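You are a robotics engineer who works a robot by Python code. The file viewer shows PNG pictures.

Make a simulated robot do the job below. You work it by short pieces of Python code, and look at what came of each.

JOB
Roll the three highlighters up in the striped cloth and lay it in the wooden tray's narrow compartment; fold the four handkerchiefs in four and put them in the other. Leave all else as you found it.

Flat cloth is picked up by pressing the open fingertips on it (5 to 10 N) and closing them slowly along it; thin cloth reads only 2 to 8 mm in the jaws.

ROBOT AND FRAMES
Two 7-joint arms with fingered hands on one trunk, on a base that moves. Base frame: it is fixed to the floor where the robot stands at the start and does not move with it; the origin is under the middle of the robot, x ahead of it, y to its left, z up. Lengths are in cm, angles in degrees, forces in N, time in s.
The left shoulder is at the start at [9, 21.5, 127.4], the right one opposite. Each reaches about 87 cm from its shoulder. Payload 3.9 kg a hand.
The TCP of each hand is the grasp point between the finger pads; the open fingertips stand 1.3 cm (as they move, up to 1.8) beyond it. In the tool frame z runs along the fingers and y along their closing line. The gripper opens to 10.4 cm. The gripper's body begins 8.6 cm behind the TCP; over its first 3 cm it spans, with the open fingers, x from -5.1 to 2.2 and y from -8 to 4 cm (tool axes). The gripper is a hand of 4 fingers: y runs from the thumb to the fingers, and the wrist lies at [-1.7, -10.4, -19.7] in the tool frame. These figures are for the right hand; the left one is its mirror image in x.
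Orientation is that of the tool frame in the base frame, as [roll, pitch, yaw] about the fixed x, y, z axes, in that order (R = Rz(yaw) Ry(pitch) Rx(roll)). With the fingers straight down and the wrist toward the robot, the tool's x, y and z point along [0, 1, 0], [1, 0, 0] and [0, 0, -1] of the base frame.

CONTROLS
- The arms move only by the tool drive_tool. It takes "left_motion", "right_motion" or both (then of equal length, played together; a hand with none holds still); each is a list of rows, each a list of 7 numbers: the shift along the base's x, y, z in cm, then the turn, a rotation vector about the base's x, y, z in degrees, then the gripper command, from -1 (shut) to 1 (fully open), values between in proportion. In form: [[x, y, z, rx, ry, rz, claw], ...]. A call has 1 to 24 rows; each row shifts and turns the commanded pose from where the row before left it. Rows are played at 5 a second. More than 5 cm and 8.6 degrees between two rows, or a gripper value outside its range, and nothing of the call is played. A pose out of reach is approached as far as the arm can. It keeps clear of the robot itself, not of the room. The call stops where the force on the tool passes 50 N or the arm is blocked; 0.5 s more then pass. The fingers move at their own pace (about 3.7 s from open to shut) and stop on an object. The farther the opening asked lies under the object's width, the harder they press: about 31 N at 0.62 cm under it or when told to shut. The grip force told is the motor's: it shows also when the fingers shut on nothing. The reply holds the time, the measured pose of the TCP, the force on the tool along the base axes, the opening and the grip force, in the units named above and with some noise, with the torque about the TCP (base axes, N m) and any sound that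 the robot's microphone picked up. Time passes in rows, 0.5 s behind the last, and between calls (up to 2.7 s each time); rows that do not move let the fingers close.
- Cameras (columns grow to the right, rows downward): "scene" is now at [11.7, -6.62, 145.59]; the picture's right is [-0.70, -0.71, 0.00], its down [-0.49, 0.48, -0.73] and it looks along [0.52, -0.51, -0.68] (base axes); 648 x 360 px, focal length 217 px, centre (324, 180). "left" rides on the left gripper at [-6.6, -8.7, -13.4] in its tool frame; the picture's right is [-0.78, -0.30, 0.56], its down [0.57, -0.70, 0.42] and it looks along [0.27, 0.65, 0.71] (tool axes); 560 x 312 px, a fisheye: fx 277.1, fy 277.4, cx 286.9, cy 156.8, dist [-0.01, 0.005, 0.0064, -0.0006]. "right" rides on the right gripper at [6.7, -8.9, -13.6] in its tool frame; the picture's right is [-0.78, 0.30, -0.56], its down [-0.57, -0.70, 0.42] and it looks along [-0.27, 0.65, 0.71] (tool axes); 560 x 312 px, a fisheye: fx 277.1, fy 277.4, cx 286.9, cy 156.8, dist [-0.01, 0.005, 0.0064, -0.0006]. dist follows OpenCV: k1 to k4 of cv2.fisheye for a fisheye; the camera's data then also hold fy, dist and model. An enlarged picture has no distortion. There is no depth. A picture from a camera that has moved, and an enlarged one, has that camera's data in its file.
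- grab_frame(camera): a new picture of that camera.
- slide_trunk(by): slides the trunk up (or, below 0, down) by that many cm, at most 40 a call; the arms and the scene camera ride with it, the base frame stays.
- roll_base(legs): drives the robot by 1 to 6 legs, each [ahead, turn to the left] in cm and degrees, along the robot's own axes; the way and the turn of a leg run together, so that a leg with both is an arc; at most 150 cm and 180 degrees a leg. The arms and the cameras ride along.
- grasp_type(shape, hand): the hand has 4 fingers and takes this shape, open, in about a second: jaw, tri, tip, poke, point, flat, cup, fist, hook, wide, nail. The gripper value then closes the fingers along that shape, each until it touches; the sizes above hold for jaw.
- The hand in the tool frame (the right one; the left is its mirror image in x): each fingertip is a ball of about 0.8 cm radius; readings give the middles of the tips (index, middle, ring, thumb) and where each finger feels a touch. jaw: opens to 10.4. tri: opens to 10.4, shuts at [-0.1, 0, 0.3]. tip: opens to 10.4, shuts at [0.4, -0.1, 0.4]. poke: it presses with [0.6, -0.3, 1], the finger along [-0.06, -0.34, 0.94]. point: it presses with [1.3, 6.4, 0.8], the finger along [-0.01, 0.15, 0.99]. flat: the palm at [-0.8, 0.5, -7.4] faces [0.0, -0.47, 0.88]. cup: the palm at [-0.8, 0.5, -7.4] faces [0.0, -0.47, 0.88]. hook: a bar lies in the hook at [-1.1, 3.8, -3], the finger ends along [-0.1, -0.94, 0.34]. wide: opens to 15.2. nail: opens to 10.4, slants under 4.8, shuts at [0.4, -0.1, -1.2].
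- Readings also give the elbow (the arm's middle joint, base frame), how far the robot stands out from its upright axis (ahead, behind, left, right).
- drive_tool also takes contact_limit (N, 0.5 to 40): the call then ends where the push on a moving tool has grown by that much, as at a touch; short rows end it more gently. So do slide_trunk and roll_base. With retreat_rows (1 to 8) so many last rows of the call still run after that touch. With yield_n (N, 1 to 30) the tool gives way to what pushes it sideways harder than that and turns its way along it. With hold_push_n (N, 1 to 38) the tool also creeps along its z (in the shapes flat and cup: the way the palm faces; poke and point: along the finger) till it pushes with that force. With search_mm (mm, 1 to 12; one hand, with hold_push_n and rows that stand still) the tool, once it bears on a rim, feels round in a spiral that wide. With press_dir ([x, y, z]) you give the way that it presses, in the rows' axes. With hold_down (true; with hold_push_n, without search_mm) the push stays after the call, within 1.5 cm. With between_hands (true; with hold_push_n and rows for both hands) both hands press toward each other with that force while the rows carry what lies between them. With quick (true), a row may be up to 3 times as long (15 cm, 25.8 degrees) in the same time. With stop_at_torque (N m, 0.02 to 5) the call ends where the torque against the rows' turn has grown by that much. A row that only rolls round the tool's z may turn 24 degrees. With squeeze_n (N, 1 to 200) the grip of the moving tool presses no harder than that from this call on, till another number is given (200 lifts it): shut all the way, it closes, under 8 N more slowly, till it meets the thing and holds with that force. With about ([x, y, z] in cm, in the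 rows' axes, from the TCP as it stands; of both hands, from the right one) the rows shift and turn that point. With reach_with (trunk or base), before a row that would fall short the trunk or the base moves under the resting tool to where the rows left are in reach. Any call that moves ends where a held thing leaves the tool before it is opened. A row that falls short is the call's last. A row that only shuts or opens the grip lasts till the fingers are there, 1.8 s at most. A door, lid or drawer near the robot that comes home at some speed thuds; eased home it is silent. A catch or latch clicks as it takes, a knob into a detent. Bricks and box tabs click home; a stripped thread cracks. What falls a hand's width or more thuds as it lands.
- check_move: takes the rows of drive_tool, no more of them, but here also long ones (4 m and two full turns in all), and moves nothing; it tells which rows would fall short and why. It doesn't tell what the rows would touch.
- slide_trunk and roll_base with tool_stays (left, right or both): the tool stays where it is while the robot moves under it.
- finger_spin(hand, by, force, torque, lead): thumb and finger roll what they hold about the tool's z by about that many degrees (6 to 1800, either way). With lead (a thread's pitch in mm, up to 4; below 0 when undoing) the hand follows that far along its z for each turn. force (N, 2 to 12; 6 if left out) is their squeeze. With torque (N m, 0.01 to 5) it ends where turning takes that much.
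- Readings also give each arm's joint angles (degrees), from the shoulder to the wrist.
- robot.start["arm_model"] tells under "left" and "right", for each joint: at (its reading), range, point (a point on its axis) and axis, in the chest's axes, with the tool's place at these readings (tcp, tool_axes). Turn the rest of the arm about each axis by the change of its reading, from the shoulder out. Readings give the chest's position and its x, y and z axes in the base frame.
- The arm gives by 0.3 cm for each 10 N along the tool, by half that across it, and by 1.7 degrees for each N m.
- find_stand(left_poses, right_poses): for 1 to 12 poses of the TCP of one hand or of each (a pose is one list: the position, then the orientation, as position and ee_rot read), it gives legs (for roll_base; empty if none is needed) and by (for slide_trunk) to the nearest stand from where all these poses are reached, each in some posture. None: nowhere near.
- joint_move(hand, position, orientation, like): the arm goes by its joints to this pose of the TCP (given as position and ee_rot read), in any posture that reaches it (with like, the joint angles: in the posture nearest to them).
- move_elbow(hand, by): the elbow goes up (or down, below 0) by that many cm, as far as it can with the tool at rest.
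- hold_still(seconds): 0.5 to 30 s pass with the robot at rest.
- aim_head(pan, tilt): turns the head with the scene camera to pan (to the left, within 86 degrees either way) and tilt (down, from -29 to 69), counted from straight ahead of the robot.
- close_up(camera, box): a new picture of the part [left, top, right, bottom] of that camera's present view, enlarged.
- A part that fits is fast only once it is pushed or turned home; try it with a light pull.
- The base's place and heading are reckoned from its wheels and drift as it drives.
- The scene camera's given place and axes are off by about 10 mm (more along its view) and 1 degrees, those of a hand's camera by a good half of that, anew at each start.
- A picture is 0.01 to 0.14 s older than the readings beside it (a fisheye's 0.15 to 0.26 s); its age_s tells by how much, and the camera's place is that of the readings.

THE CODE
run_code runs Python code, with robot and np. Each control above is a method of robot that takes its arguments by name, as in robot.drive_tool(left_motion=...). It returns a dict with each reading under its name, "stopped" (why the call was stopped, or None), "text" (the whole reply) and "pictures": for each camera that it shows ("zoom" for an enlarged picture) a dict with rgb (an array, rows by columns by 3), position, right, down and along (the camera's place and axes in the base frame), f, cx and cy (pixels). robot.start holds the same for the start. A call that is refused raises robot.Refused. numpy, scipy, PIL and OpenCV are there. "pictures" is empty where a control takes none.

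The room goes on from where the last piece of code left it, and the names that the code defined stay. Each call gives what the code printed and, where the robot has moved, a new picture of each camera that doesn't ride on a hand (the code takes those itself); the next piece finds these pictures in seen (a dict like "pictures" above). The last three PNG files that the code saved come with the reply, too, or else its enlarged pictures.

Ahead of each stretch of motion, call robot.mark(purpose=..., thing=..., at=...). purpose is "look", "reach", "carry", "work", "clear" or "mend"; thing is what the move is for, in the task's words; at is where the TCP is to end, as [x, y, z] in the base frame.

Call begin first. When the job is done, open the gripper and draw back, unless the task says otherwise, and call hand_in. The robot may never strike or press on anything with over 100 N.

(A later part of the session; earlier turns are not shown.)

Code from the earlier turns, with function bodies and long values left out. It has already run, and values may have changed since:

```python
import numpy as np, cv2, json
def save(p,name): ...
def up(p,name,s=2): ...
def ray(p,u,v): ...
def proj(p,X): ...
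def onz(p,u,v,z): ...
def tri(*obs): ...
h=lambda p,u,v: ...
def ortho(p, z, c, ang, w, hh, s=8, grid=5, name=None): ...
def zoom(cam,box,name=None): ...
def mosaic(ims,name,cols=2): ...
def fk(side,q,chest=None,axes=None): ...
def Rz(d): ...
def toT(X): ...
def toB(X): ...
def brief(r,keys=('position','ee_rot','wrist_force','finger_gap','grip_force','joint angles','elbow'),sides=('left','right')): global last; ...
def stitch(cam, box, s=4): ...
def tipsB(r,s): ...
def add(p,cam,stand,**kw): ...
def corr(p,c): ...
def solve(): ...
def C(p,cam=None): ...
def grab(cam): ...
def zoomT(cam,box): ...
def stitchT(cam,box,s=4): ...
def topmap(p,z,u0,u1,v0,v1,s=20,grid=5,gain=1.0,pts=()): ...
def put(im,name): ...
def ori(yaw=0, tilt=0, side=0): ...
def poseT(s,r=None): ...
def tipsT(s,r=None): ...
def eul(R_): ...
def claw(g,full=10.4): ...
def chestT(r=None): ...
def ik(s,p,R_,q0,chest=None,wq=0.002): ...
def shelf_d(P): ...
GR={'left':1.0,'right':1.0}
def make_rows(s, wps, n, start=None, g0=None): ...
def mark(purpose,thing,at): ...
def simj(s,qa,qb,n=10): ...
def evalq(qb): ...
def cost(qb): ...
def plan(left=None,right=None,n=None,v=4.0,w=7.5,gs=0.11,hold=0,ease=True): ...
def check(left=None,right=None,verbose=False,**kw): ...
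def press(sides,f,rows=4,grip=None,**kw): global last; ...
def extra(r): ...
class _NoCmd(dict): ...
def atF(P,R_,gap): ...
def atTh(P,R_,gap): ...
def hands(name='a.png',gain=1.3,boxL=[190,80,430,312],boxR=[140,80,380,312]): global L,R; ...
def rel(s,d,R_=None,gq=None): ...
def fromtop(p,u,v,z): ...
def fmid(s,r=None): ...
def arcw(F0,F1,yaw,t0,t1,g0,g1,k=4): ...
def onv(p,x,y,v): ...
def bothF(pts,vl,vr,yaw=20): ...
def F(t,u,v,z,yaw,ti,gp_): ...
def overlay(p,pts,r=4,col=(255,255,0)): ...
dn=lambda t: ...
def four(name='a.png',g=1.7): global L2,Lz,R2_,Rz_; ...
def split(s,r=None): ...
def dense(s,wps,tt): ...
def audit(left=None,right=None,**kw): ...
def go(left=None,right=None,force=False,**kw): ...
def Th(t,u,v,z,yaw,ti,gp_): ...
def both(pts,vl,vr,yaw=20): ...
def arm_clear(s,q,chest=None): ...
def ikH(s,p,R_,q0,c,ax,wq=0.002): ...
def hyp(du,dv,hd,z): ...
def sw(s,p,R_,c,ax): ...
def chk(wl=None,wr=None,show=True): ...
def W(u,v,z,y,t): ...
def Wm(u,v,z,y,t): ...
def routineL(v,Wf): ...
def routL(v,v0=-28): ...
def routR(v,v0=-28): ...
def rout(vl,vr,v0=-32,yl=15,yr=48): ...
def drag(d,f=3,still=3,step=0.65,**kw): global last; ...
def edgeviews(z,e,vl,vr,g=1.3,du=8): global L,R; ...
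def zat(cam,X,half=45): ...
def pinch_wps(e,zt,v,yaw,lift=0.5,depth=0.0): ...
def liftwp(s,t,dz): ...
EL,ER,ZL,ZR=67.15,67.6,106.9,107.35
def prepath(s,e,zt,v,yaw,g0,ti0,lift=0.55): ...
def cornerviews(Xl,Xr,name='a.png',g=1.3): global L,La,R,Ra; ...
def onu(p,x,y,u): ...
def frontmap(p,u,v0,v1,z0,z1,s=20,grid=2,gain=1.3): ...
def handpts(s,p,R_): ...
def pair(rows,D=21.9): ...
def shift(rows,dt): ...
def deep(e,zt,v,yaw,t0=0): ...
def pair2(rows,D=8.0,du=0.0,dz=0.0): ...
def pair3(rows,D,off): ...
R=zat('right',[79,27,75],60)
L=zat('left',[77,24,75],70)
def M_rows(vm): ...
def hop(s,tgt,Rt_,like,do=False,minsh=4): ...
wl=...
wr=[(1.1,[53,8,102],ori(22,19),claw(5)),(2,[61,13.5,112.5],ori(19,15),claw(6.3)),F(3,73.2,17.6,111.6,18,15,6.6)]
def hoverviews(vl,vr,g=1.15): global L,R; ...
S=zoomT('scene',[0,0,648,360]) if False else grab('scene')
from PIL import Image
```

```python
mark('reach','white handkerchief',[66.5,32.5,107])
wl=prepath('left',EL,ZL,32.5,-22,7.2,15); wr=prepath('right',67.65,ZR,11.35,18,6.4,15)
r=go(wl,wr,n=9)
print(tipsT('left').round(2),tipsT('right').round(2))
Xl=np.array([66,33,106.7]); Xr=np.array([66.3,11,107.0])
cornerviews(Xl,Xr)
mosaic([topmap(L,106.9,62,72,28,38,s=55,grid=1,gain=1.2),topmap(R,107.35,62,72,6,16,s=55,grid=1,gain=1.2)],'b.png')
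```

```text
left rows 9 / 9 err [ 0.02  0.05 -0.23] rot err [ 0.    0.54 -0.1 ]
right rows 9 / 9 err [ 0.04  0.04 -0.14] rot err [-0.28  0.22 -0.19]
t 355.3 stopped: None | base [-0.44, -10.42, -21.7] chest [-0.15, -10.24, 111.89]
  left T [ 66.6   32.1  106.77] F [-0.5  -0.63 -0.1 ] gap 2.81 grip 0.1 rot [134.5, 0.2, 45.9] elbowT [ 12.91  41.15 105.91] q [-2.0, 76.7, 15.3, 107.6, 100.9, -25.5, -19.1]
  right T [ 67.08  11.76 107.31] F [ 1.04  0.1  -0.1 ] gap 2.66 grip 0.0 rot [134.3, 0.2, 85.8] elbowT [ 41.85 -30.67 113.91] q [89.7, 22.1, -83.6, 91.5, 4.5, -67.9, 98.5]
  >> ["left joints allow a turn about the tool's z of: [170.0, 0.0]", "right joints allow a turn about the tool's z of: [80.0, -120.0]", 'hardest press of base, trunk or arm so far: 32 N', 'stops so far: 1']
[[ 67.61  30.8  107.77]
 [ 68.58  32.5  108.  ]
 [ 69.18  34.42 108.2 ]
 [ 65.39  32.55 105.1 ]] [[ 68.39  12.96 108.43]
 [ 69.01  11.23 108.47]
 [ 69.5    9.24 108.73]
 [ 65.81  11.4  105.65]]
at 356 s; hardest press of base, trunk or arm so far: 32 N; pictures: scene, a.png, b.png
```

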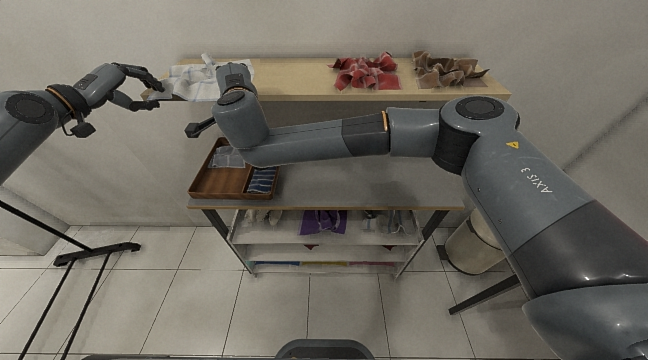

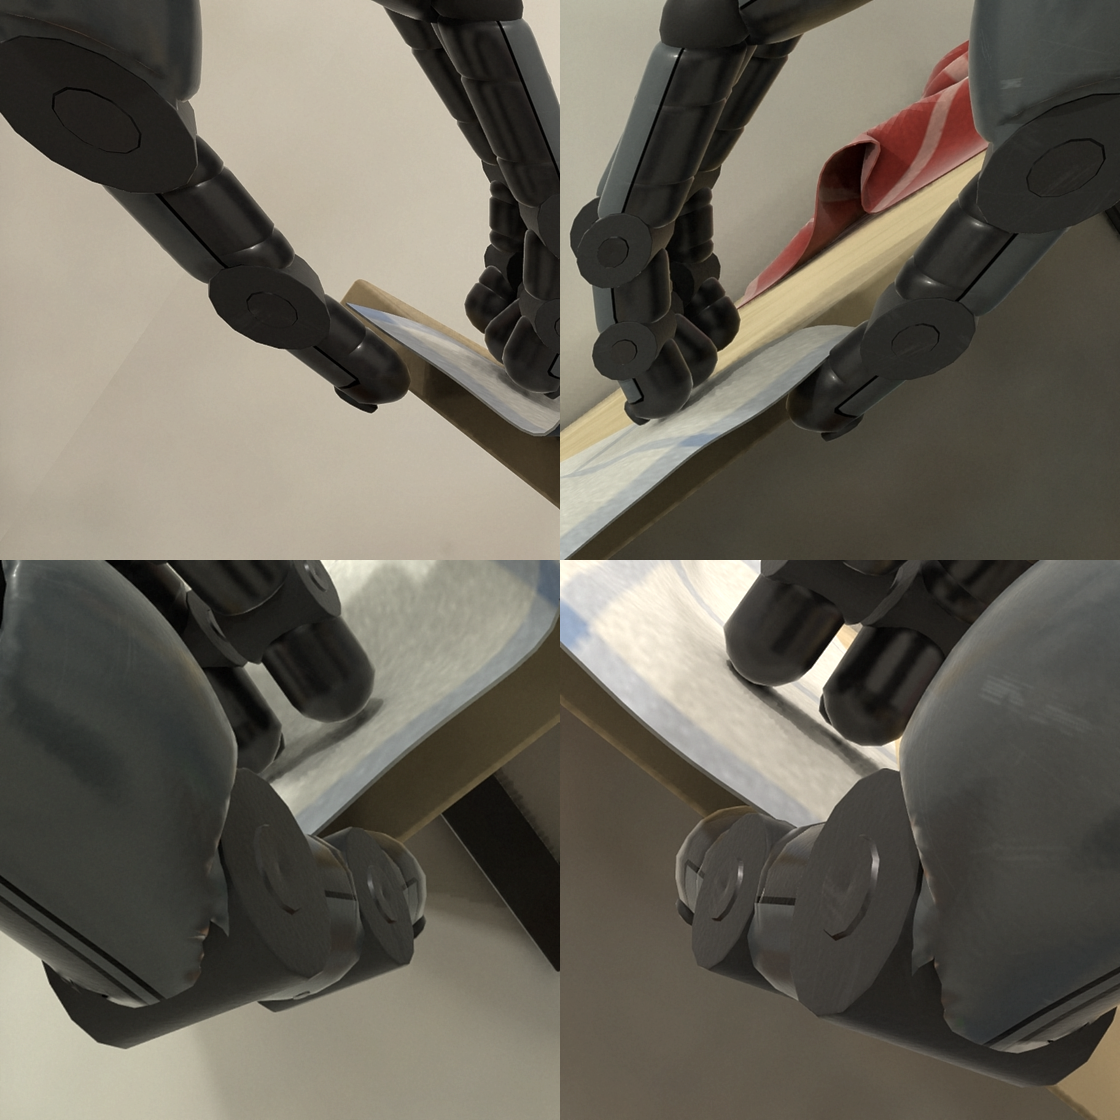

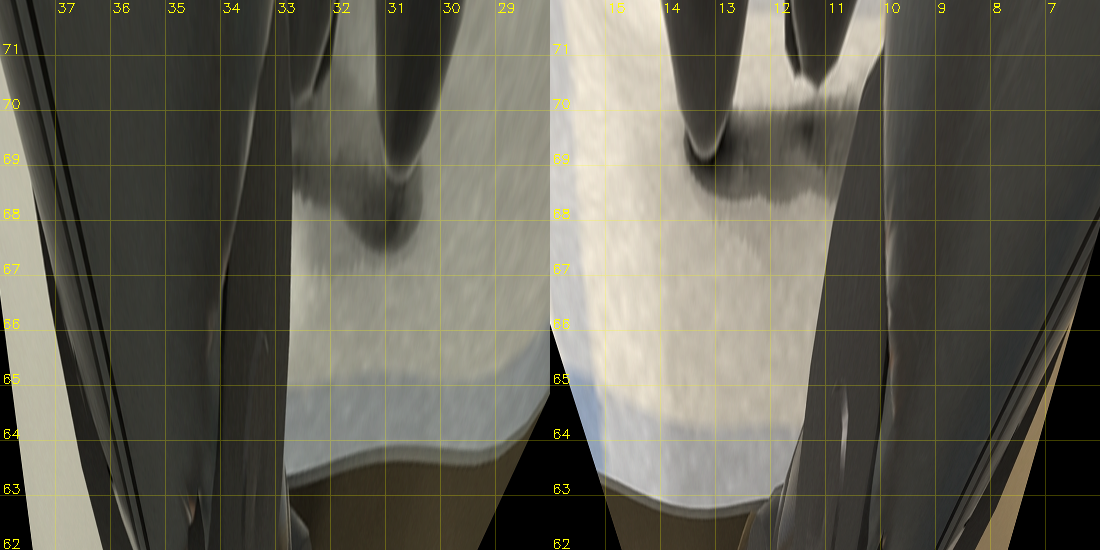

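```python
print(tipsT('left').round(2).tolist(),tipsT('right').round(2).tolist(),last.get('clock'))
r=go(pinch_wps(EL,ZL,32.5,-22)[1],pinch_wps(67.65,ZR,11.35,18)[1],n=11,hold=2,squeeze_n=15)
print(tipsT('left').round(2).tolist(),tipsT('right').round(2).tolist())
cornerviews(Xl,Xr)
```

```text
[[67.61, 30.8, 107.77], [68.58, 32.5, 108.0], [69.18, 34.42, 108.2], [65.39, 32.55, 105.1]] [[68.39, 12.96, 108.43], [69.01, 11.23, 108.47], [69.5, 9.24, 108.73], [65.81, 11.4, 105.65]] 355.3
left rows 13 / 13 err [-0.02  0.    0.  ] rot err [-0.13 -0.06 -0.09]
right rows 13 / 13 err [-0.06  0.    0.  ] rot err [0.06 0.13 0.41]
t 358.5 stopped: None | base [-0.44, -10.42, -21.7] chest [-0.16, -10.23, 111.9]
  left T [ 66.29  32.34 107.98] F [-0.28 -0.65  0.3 ] gap 0.0 grip 14.6 rot [137.9, 0.1, 45.9] elbowT [ 13.14  41.43 107.7 ] q [-1.5, 80.2, 15.9, 107.2, 100.5, -28.5, -15.4]
  right T [ 66.76  11.49 108.43] F [ 0.71 -0.15  1.6 ] gap 0.0 grip 14.7 rot [138.1, -0.1, 86.4] elbowT [ 41.79 -31.1  114.7 ] q [90.8, 23.2, -80.9, 92.9, 10.9, -67.7, 94.3]
  >> ['left_mean force: [-0.61, -0.5, 0.25]', 'right_mean force: [0.78, -0.25, 1.21]', "left joints allow a turn about the tool's z of: [170.0, 0.0]", "right joints allow a turn about the tool's z of: [80.0, -100.0]", 'hardest press of base, trunk or arm so far: 32 N', 'stops so far: 1']
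[[66.53, 31.44, 107.93], [67.25, 33.11, 107.84], [67.52, 34.98, 107.93], [66.07, 32.48, 107.26]] [[67.17, 12.41, 108.24], [67.77, 10.7, 108.45], [67.66, 8.72, 108.4], [66.59, 11.32, 107.82]]
at 359 s; hardest press of base, trunk or arm so far: 32 N; pictures: scene, a.png
```

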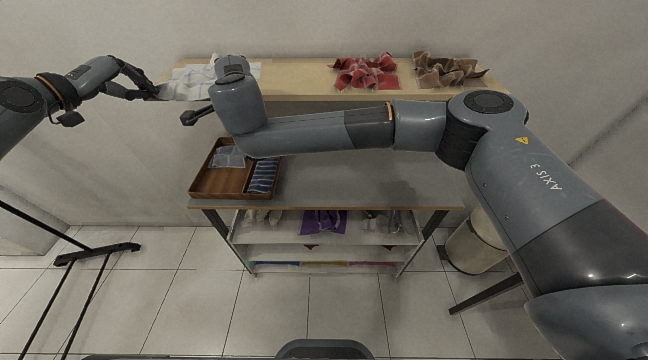

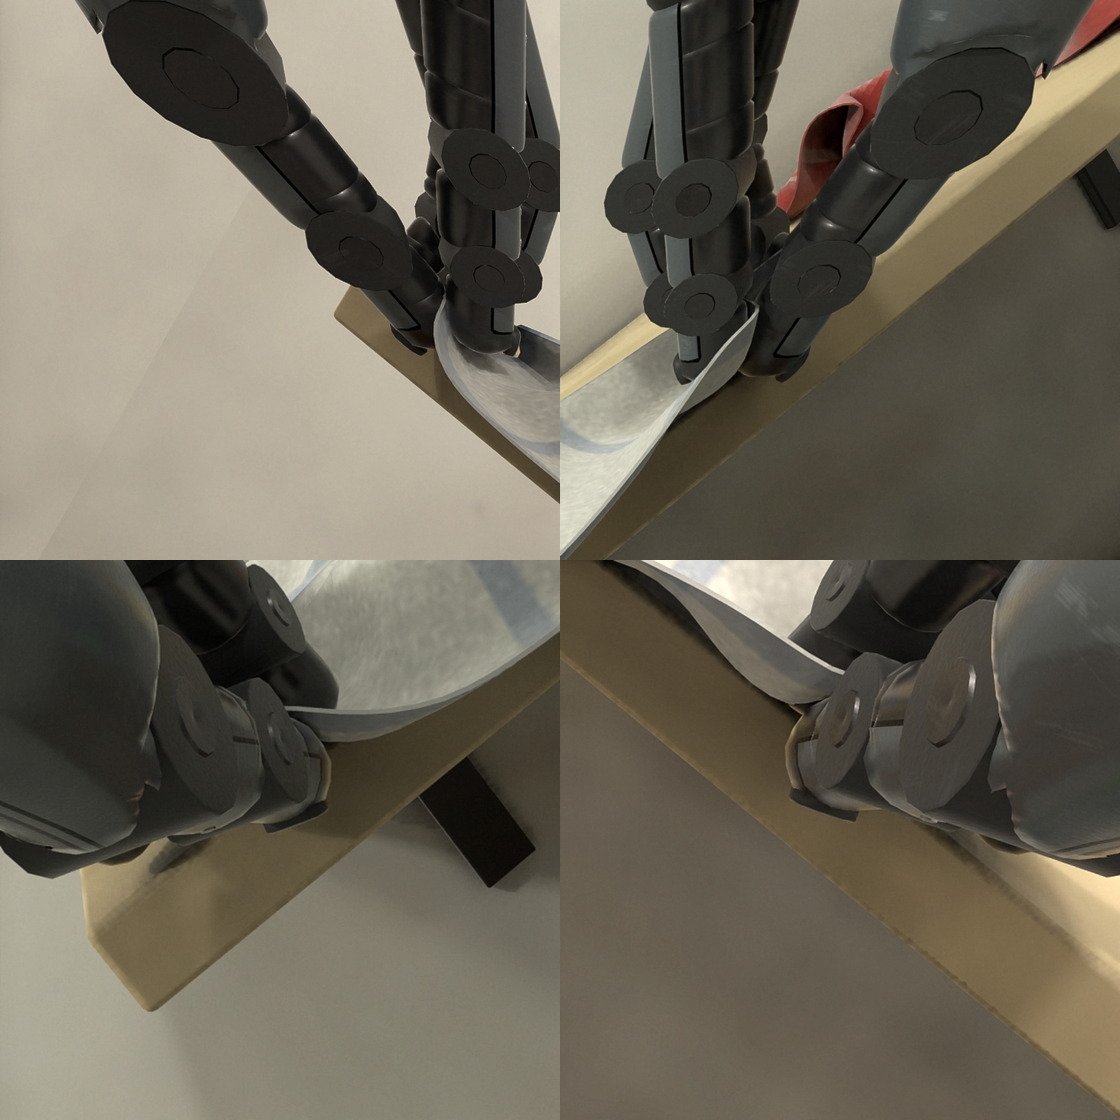

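```python
mark('carry','white handkerchief',[61.5,29,132])
wl,wr=pair([(1,65,32.2,113,0,-22,44,18,44),(3,61.5,29,132,0,-22,46,20,46)],21.5)
r=go(wl,wr,v=14)
ONSHELF=False
S=zoomT('scene',[120,0,340,160]); 
L=grab('left'); R=grab('right')
mosaic([L['rgb'],R['rgb']],'a.png'); Image.fromarray(S['rgb']).save('b.png')
```

```text
Traceback (most recent call last):
  File "code183", line 3, in <module>
    r=go(wl,wr,v=14)
  File "code74", line 23, in go
    msg=audit(left,right,**{k:kw[k] for k in PK if k in kw})
  File "code74", line 3, in audit
    out,paths=plan(left,right,**kw); n=len(list(out.values())[0]); o2=out; msg=[]
              ~~~~^^^^^^^^^^^^^^^^^
  File "code20", line 31, in plan
    a=np.array(rows); assert np.linalg.norm(a[:,:3],axis=1).max()<=4.99 and np.linalg.norm(a[:,3:6],axis=1).max()<=8.59
                             ^^^^^^^^^^^^^^^^^^^^^^^^^^^^^^^^^^^^^^^^^^^^^^^^^^^^^^^^^^^^^^^^^^^^^^^^^^^^^^^^^^^^^^^^^^
AssertionError
at 359 s; hardest press of base, trunk or arm so far: 32 N; pictures: none, as the robot has not moved
```

```python
mark('carry','white handkerchief',[61.5,29,132])
wl,wr=pair([(1,65,32.2,113,0,-22,44,18,44),(3,61.5,29,132,0,-22,46,20,46)],21.5)
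r=go(wl,wr,v=3)
ONSHELF=False
S=zoomT('scene',[120,0,340,160]); 
L=grab('left'); R=grab('right')
mosaic([L['rgb'],R['rgb']],'a.png'); Image.fromarray(S['rgb']).save('b.png')
```

```text
left rows 10 / 10 err [ 0.04  0.08 -0.04] rot err [-0.15 -0.37  0.31]
right rows 10 / 10 err [0.07 0.02 0.  ] rot err [-0.03  0.09 -0.39]
t 361.3 stopped: None | base [-0.44, -10.42, -21.7] chest [-0.11, -10.21, 112.03]
  left T [ 61.54  29.08 131.96] F [-0.33 -0.24 -0.2 ] gap 0.0 grip 14.7 rot [133.6, 0.0, 46.3] elbowT [ 13.43  41.14 117.7 ] q [4.4, 97.7, 34.1, 103.8, 107.2, -41.0, 2.0]
  right T [ 61.87   7.52 132.4 ] F [ 0.78  0.21 -0.3 ] gap 0.0 grip 15.1 rot [134.1, 0.0, 87.6] elbowT [ 39.5  -33.65 125.51] q [107.1, 33.9, -63.1, 98.9, 33.6, -74.0, 77.4]
  >> ["left joints allow a turn about the tool's z of: [100.0, -160.0]", "right joints allow a turn about the tool's z of: [80.0, -130.0]", 'hardest press of base, trunk or arm so far: 32 N', 'stops so far: 1']
at 362 s; hardest press of base, trunk or arm so far: 32 N; pictures: scene, a.png, b.png
```

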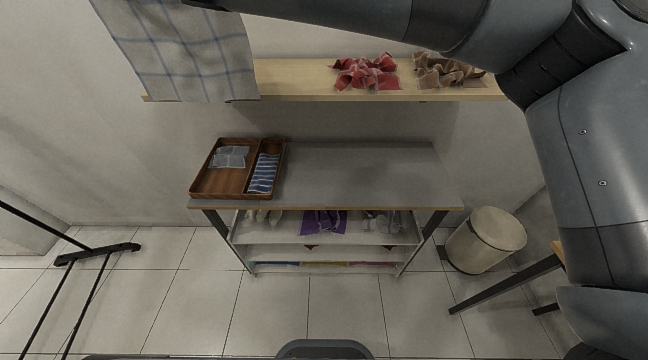

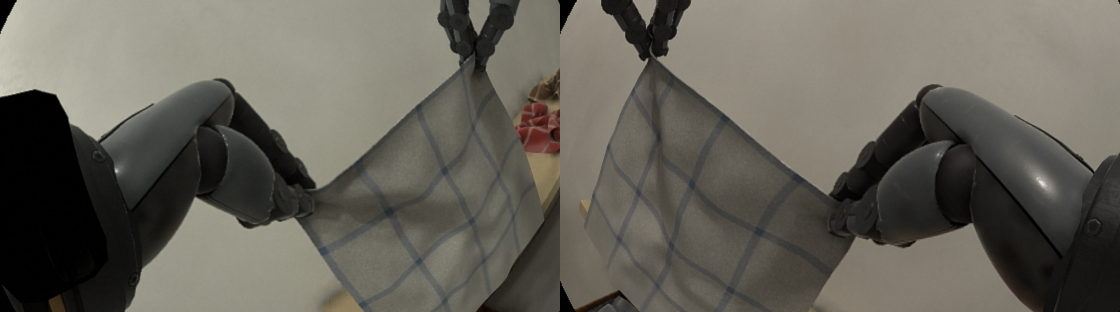

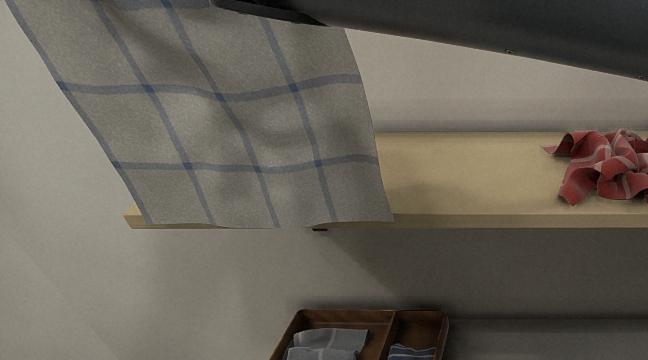

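```python
U=55.3
rows=[(1,59,0,123,0,-20,47,23,54),(2,56,-28,107,2,-15,48,28,70),(2.5,U,-33,99.3,12,-12,50,32,78),(3,U,-33,97.7,35,-7,50,38,80),(3.5,U,-32,97.5,60,-2,50,44,80),(4,U,-30,97.4,84,3,50,48,80)]
wl,wr=pair(rows,21.7)
mark('carry','white handkerchief',[U,-30,97.4])
r=go(wl,wr,v=3.6,w=6.5)
S=zoomT('scene',[260,100,440,250]); 
L=grab('left'); R=grab('right')
mosaic([L['rgb'],R['rgb']],'a.png'); Image.fromarray(S['rgb']).save('b.png')
```

```text
left rows 30 / 30 err [ 0.25  0.08 -0.09] rot err [-0.12  0.39  0.01]
right rows 30 / 30 err [-0.02 -0.11 -0.04] rot err [0.06 0.22 0.41]
t 373.1 stopped: None | base [-0.44, -10.42, -21.6] chest [-0.14, -10.26, 112.09]
  left T [ 55.55 -29.92  97.31] F [ 6.63 -0.12  0.3 ] gap 0.0 grip 15.0 rot [130.4, 0.1, 71.0] elbowT [35.73  4.72 97.39] q [60.2, -1.5, -79.2, 87.4, -29.7, -101.2, 90.5]
  right T [ 77.16 -32.38  97.76] F [-6.44 -0.34 -0.5 ] gap 0.0 grip 15.3 rot [100.1, -0.2, 116.4] elbowT [ 29.85 -47.69  95.99] q [36.1, 41.5, -35.1, 56.3, 11.9, 55.1, 49.2]
  >> ["left joints allow a turn about the tool's z of: [200.0, -20.0]", "right joints allow a turn about the tool's z of: [70.0, -20.0]", 'hardest press of base, trunk or arm so far: 32 N', 'stops so far: 1']
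at 374 s; hardest press of base, trunk or arm so far: 32 N; pictures: scene, a.png, b.png
```

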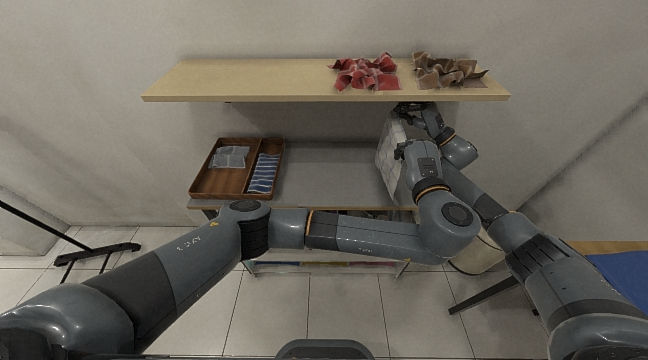

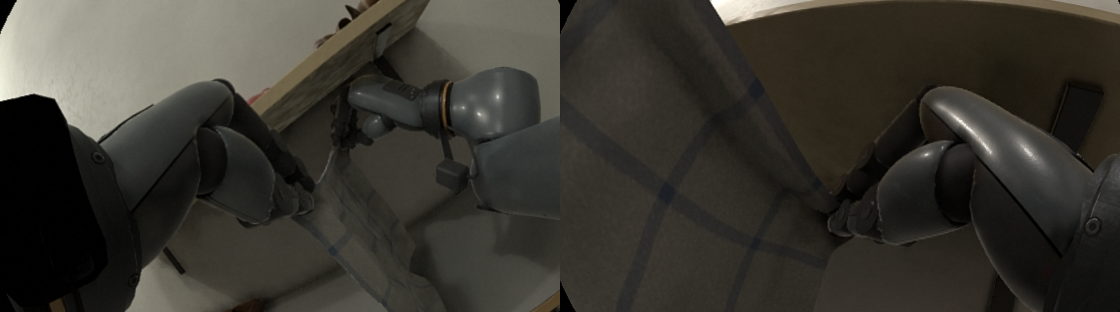

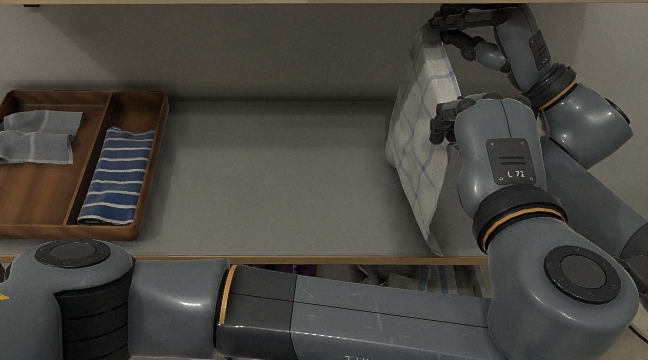

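```python
U=55.4
rows=[(.5,U,-26,95.3,90,6,48,50,73),(1.5,U,-15,87.5,90,11,44,50,57),(2.5,U,-3,81.8,90,15,40,50,45)]
wl,wr=pair(rows,21.0)
mark('work','white handkerchief',[U,-3,81.8])
r=go(wl,wr,v=2.6,w=6)
S=zoomT('scene',[280,135,410,230]); 
L=grab('left'); R=grab('right')
mosaic([L['rgb'],R['rgb']],'a.png'); Image.fromarray(S['rgb']).save('b.png')
Image.fromarray(topmap(S,74.4,50,86,-32,4,s=24,grid=2,gain=1.5)).save('c.png')
```

```text
left rows 15 / 15 err [-0.26 -0.12  0.1 ] rot err [ 0.15 -0.17 -0.29]
right rows 15 / 15 err [ 0.04 -0.03  0.01] rot err [ 0.14 -0.77  0.11]
t 377.6 stopped: None | base [-0.44, -10.42, -21.6] chest [-0.15, -10.25, 112.04]
  left T [55.14 -3.12 81.9 ] F [ 0.67 -0.59  0.1 ] gap 0.0 grip 15.0 rot [139.8, -0.1, 82.7] elbowT [28.76 27.03 93.59] q [36.6, 39.4, -83.1, 113.8, -34.9, -97.5, 104.0]
  right T [76.74 -3.03 82.21] F [-0.67  0.05 -0.1 ] gap 0.0 grip 15.3 rot [134.4, 0.5, 118.1] elbowT [ 34.41 -37.1   94.7 ] q [46.6, 22.0, -57.3, 57.6, 0.3, 13.2, 50.4]
  >> ["left joints allow a turn about the tool's z of: [140.0, -70.0]", "right joints allow a turn about the tool's z of: [40.0, -40.0]", 'hardest press of base, trunk or arm so far: 32 N', 'stops so far: 1']
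at 378 s; hardest press of base, trunk or arm so far: 32 N; pictures: scene, a.png, b.png, c.png
```

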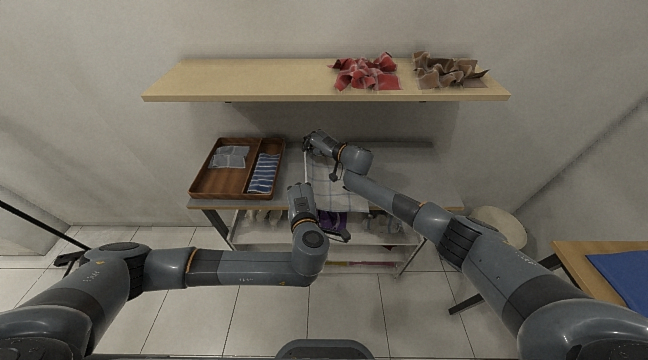

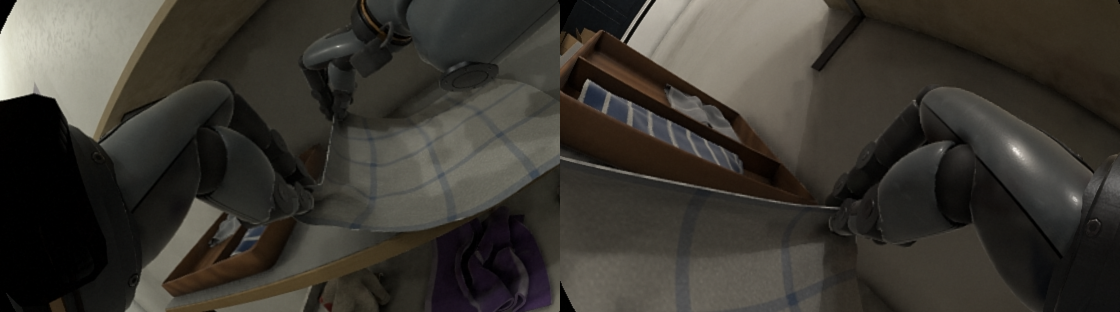

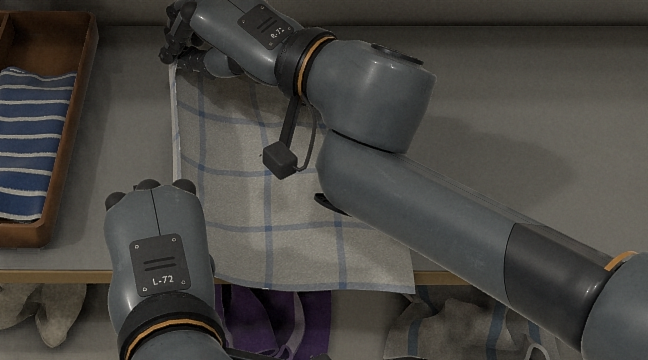

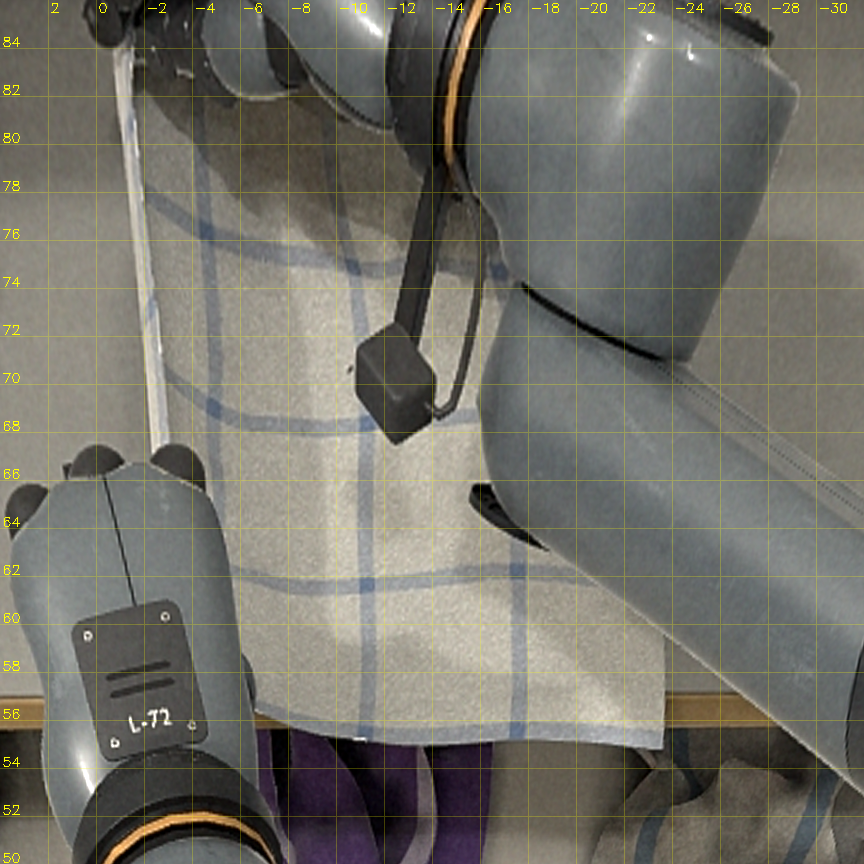

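```python
L=zoomT('left',[330,40,560,280])
mosaic([topmap(L,74.3,50,86,-32,4,s=24,grid=2,gain=1.8)],'a.png',1)
print(tipsT('left').round(2).tolist(),tipsT('right').round(2).tolist())
Ra=zat('right',poseT('left')[0]); La=zat('left',poseT('right')[0])
mosaic([np.clip(x['rgb']*1.8,0,255).astype(np.uint8) for x in (La,L)],'b.png')
```

```text
[[55.91, -3.63, 81.87], [55.22, -1.96, 81.72], [54.54, -0.27, 81.86], [55.02, -3.21, 81.34]] [[76.46, -2.19, 82.14], [78.18, -3.02, 82.2], [78.95, -4.91, 82.21], [76.84, -3.19, 81.57]]
at 378 s; hardest press of base, trunk or arm so far: 32 N; pictures: a.png, b.png
```

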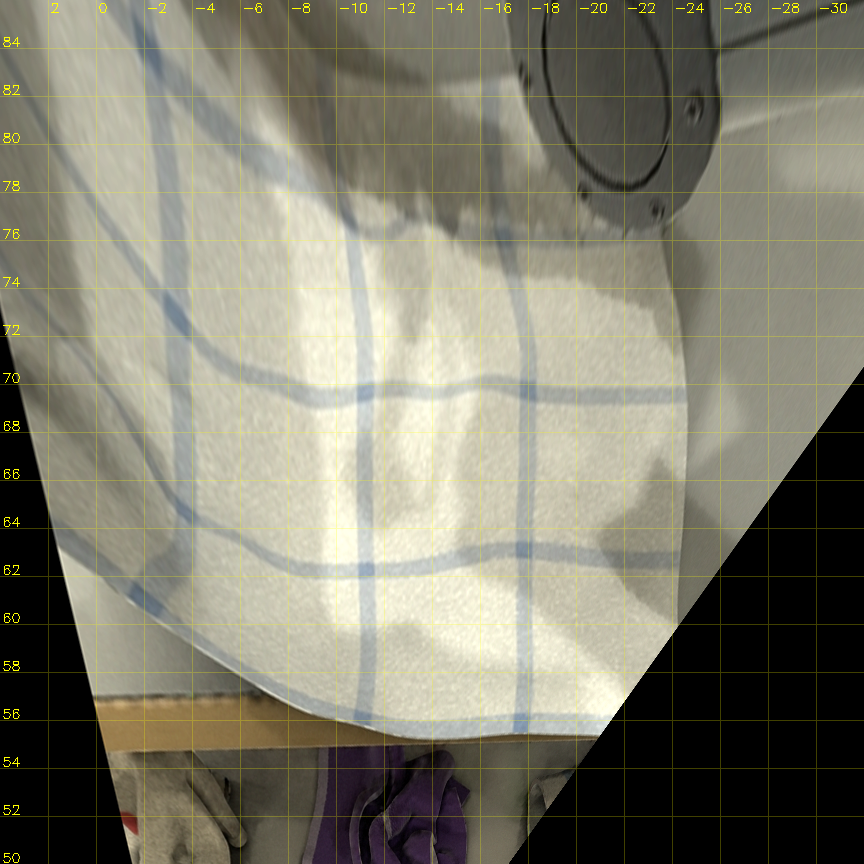

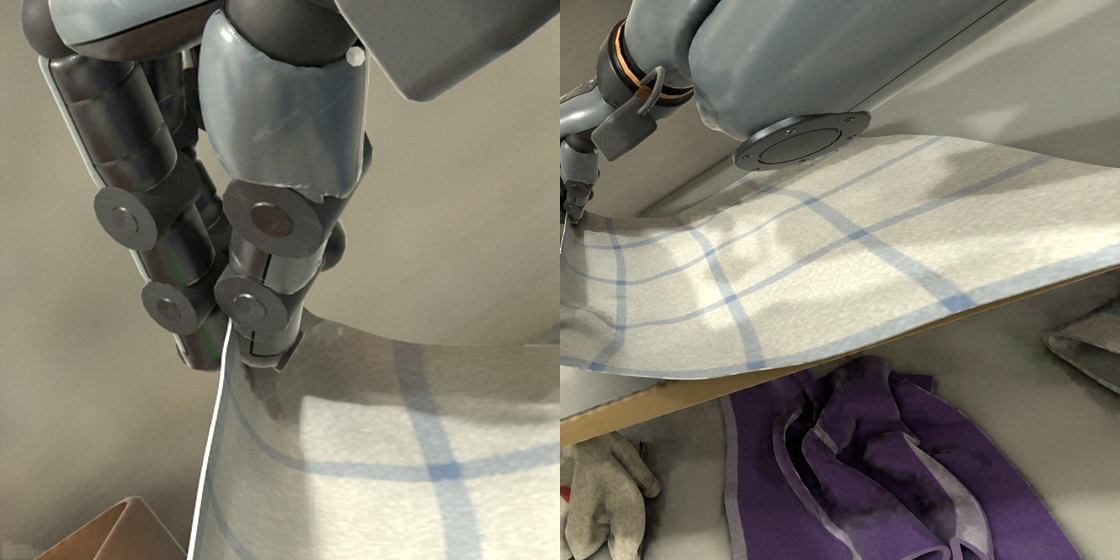

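```python
rows=[(1,55.9,-10.8,83.2,90,15,37,52,40),(2,56.5,-17.6,81.3,90,15,32,55,33),(3,56.8,-22.1,77.0,89.3,15,27,58,27)]
wl,wr=pair(rows,21.2)
wr[-1]=(3,[78.3,-21.7,77.2],wr[-1][2],None)
mark('work','white handkerchief',[56.8,-22.1,77])
r=go(wl,wr,v=2.2,w=5)
S=zoomT('scene',[290,135,420,230]); 
L=grab('left'); R=grab('right')
La=zat('left',poseT('right')[0],60); Ra=zat('right',poseT('left')[0],60)
mosaic([np.clip(x['rgb']*1.6,0,255).astype(np.uint8) for x in (La,Ra,L,R)],'a.png')
Image.fromarray(topmap(S,74.4,50,86,-32,4,s=24,grid=2,gain=1.5)).save('c.png')
```

```text
left rows 11 / 11 err [ 0.04 -0.    0.03] rot err [0.19 0.05 0.11]
right rows 11 / 11 err [-0.02 -0.01  0.05] rot err [-0.14 -0.03 -0.19]
t 380.3 stopped: None | base [-0.44, -10.42, -21.7] chest [-0.15, -10.24, 112.11]
  left T [ 56.84 -22.1   77.03] F [ 0.74 -0.24  0.6 ] gap 0.0 grip 15.2 rot [153.0, -0.2, 83.1] elbowT [31.51  8.52 91.41] q [44.3, 2.4, -80.6, 79.0, -19.4, -96.2, 102.0]
  right T [ 78.28 -21.71  77.25] F [-0.71  0.15 -0.5 ] gap 0.0 grip 15.5 rot [153.1, 0.1, 125.8] elbowT [ 37.44 -41.39 101.91] q [61.3, 35.2, -88.6, 35.0, 3.0, 41.9, 71.8]
  >> ["left joints allow a turn about the tool's z of: [120.0, -30.0]", "right joints allow a turn about the tool's z of: [160.0, 0.0]", 'hardest press of base, trunk or arm so far: 32 N', 'stops so far: 1']
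at 380 s; hardest press of base, trunk or arm so far: 32 N; pictures: scene, a.png, c.png
```

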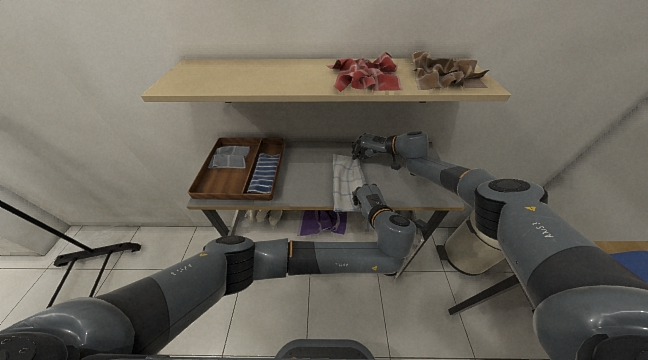

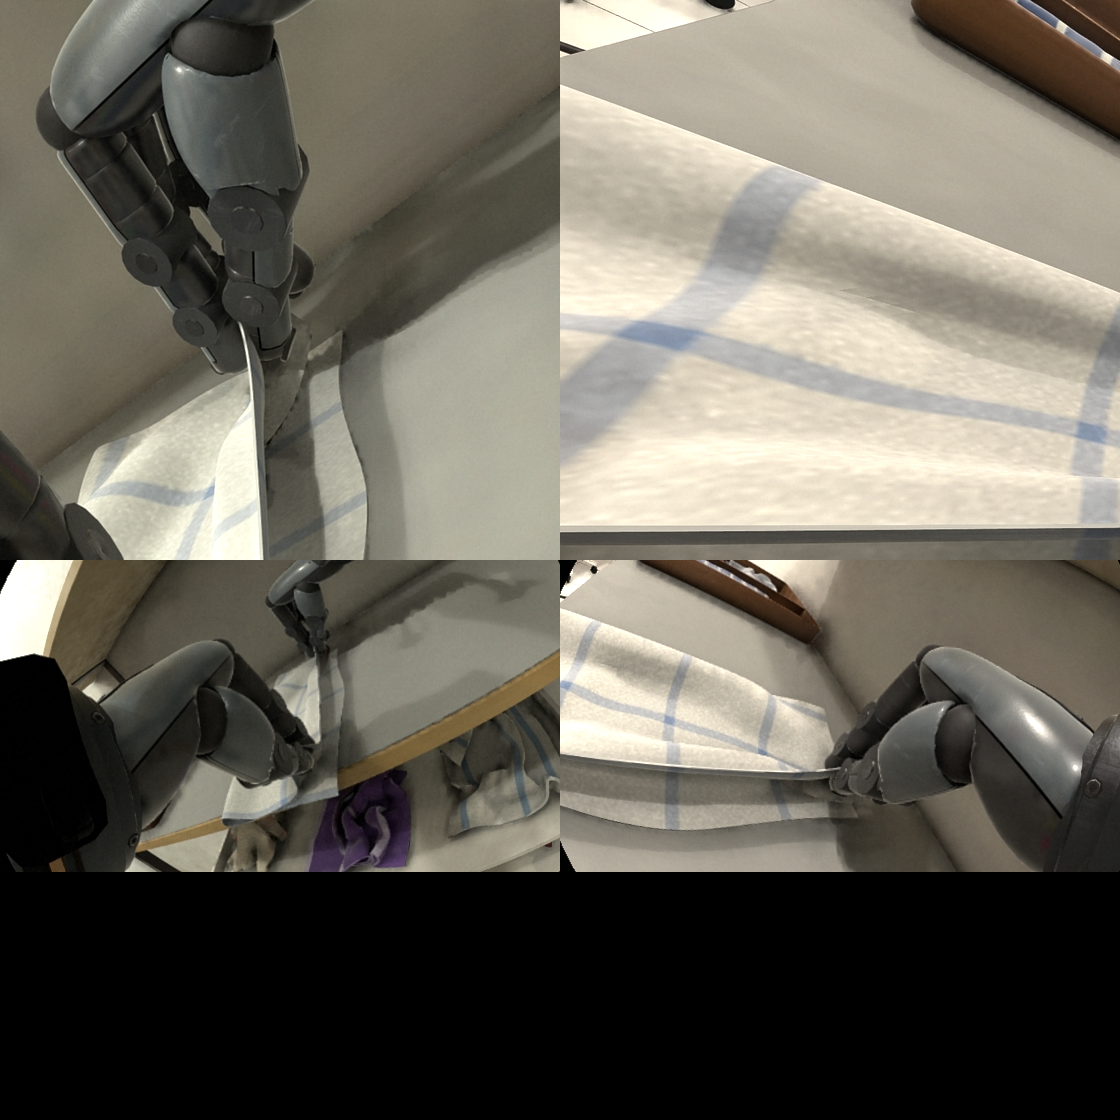

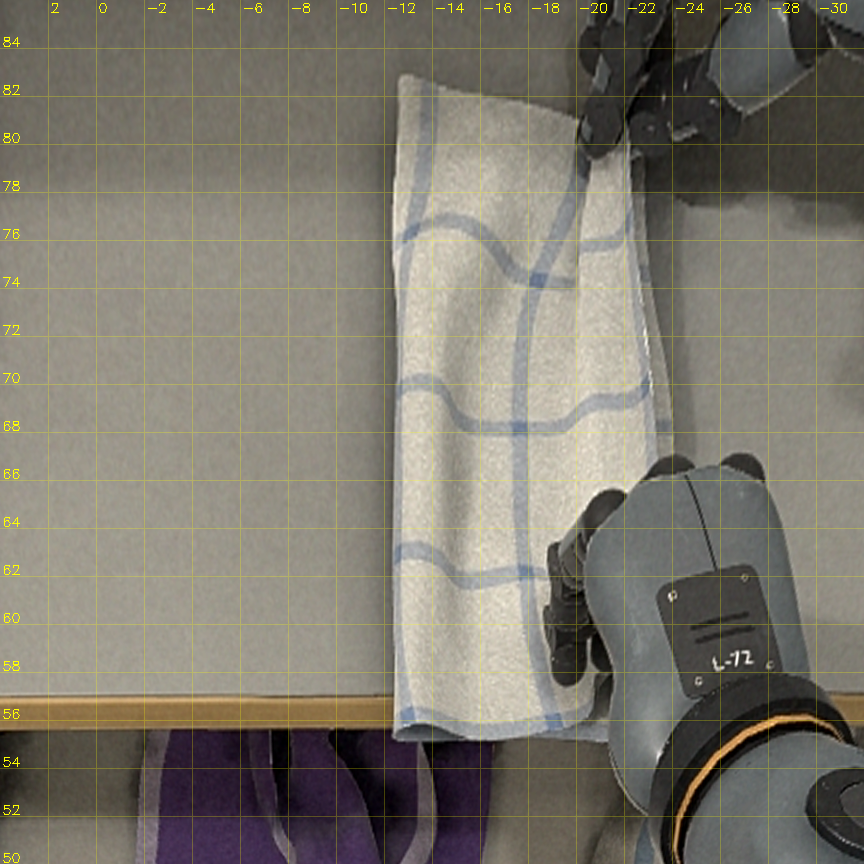

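```python
mark('clear','white handkerchief',[55,-24,82])
wl=[(1,[56.7,-22.2,76.9],ori(15,27),claw(1.8)),(2,[56.5,-23.2,78.2],ori(15,27),claw(3.0)),(3,[55.5,-22.5,82],ori(8,30),claw(3.4))]
wr=[(1,[78.3,-21.8,77.1],ori(58,27),claw(1.8)),(2,[78.1,-22.8,78.4],ori(58,27),claw(3.0)),(3,[76.5,-25,82.5],ori(54,30),claw(3.4))]
r=go(wl,wr,v=2.0,w=5,gs=0.1)
S=zoomT('scene',[290,135,420,230]); 
L=zoomT('left',[190,40,430,300]); R=grab('right')
mosaic([np.clip(x['rgb']*1.4,0,255).astype(np.uint8) for x in (L,R)],'a.png')
mosaic([topmap(S,74.5,50,86,-32,-6,s=24,grid=2,gain=1.5),topmap(L,74.4,50,86,-32,-6,s=24,grid=2,gain=1.5)],'c.png')
```

```text
left rows 10 / 10 err [-0.02 -0.01 -0.04] rot err [-0.03  0.2  -0.19]
right rows 10 / 10 err [0.01 0.05 0.04] rot err [-0.21  0.4   0.01]
t 383.2 stopped: None | base [-0.44, -10.42, -21.7] chest [-0.12, -10.26, 111.97]
  left T [ 55.48 -22.51  81.96] F [-0.31 -0.56  0.2 ] gap 3.29 grip 0.0 rot [150.2, 0.0, 75.8] elbowT [32.69 10.94 92.11] q [46.3, 7.8, -80.8, 91.4, -20.8, -97.1, 96.5]
  right T [ 76.51 -24.95  82.54] F [ 0.5   0.09 -0.1 ] gap 3.44 grip 0.0 rot [150.4, -0.2, 122.0] elbowT [ 34.55 -48.69 104.89] q [59.1, 51.8, -82.0, 58.7, 0.1, 32.4, 74.7]
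  >> ["left joints allow a turn about the tool's z of: [230.0, -40.0]", "right joints allow a turn about the tool's z of: [180.0, -30.0]", 'hardest press of base, trunk or arm so far: 32 N', 'stops so far: 1']
at 383 s; hardest press of base, trunk or arm so far: 32 N; pictures: scene, a.png, c.png
```

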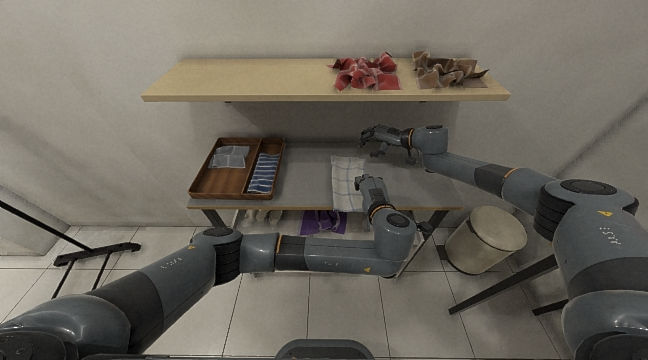

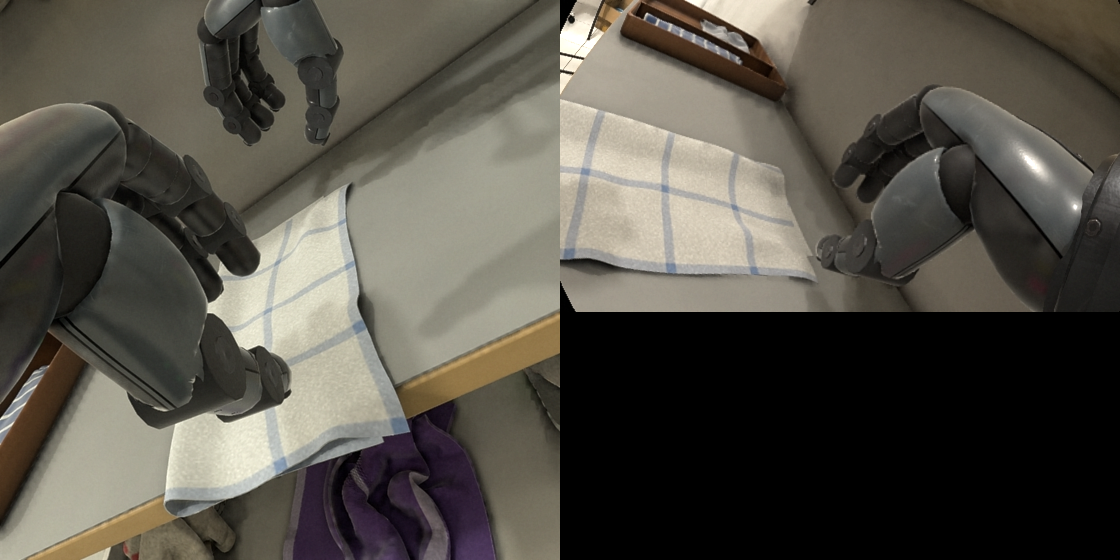

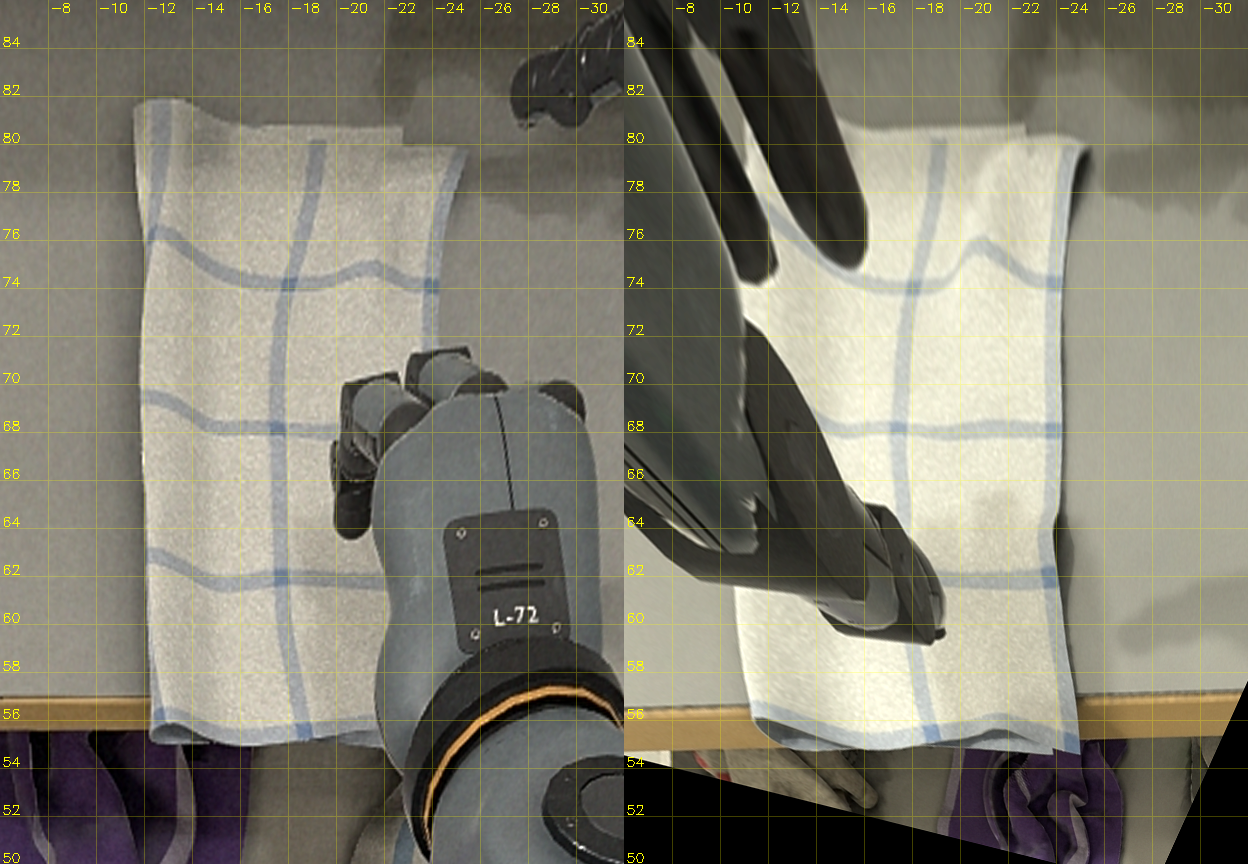

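```python
mark('reach','white handkerchief',[55.5,-14.5,74.5])
wl=[(1,[53.5,-16,81],ori(-12,40),claw(4.0)),Th(2.2,52.6,-13.4,74.5,-28,50,4.4),Th(3,53.0,-13.6,71.8,-28,50,4.4),Th(3.5,54.3,-14.0,71.6,-28,50,4.4)]
wr=[(1,[65,-28,82.5],ori(42,40),claw(4.0)),Th(2.2,53.0,-24.0,75.5,28,50,4.4),Th(3,53.0,-23.1,71.9,28,50,4.4),Th(3.5,54.5,-22.6,71.7,28,50,4.4)]
r=go(wl,wr,v=3.0,w=6)
print(tipsT('left').round(2).tolist(),tipsT('right').round(2).tolist())
Xl=np.array([55.5,-14,74.3]); Xr=np.array([55.5,-22.5,74.3])
cornerviews(Xl,Xr)
S=zoomT('scene',[290,135,420,230])
mosaic([topmap(S,74.5,50,86,-32,-6,s=24,grid=2,gain=1.5)],'c.png',1)
```

```text
left rows 12 / 12 err [-0.04  0.04  0.03] rot err [-0.05 -0.09  0.11]
right rows 12 / 12 err [ 0.09 -0.04 -0.1 ] rot err [-0.17 -0.32  0.01]
t 386.1 stopped: None | base [-0.44, -10.42, -21.7] chest [-0.17, -10.22, 112.0]
  left T [ 55.8  -14.78  74.15] F [-0.96 -0.82  0.3 ] gap 4.29 grip 0.0 rot [129.9, 0.0, 40.1] elbowT [31.65 26.04 95.8 ] q [45.0, 38.8, -96.8, 91.3, -64.4, -57.2, 131.9]
  right T [ 56.13 -21.82  74.12] F [ 0.46  0.19 -0.2 ] gap 4.4 grip 0.0 rot [129.8, 0.3, 96.0] elbowT [  4.64 -41.35  85.21] q [-16.3, 22.0, -25.3, 103.1, -14.1, 9.1, 26.3]
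  >> ["left joints allow a turn about the tool's z of: [140.0, -130.0]", "right joints allow a turn about the tool's z of: [30.0, -300.0]", 'hardest press of base, trunk or arm so far: 32 N', 'stops so far: 1']
[[57.39, -16.68, 76.26], [58.33, -14.9, 76.19], [59.01, -12.89, 76.4], [54.21, -14.03, 71.62]] [[57.55, -19.95, 76.12], [58.56, -21.77, 76.06], [59.33, -23.73, 76.46], [54.52, -22.68, 71.55]]
at 386 s; hardest press of base, trunk or arm so far: 32 N; pictures: scene, a.png, c.png
```

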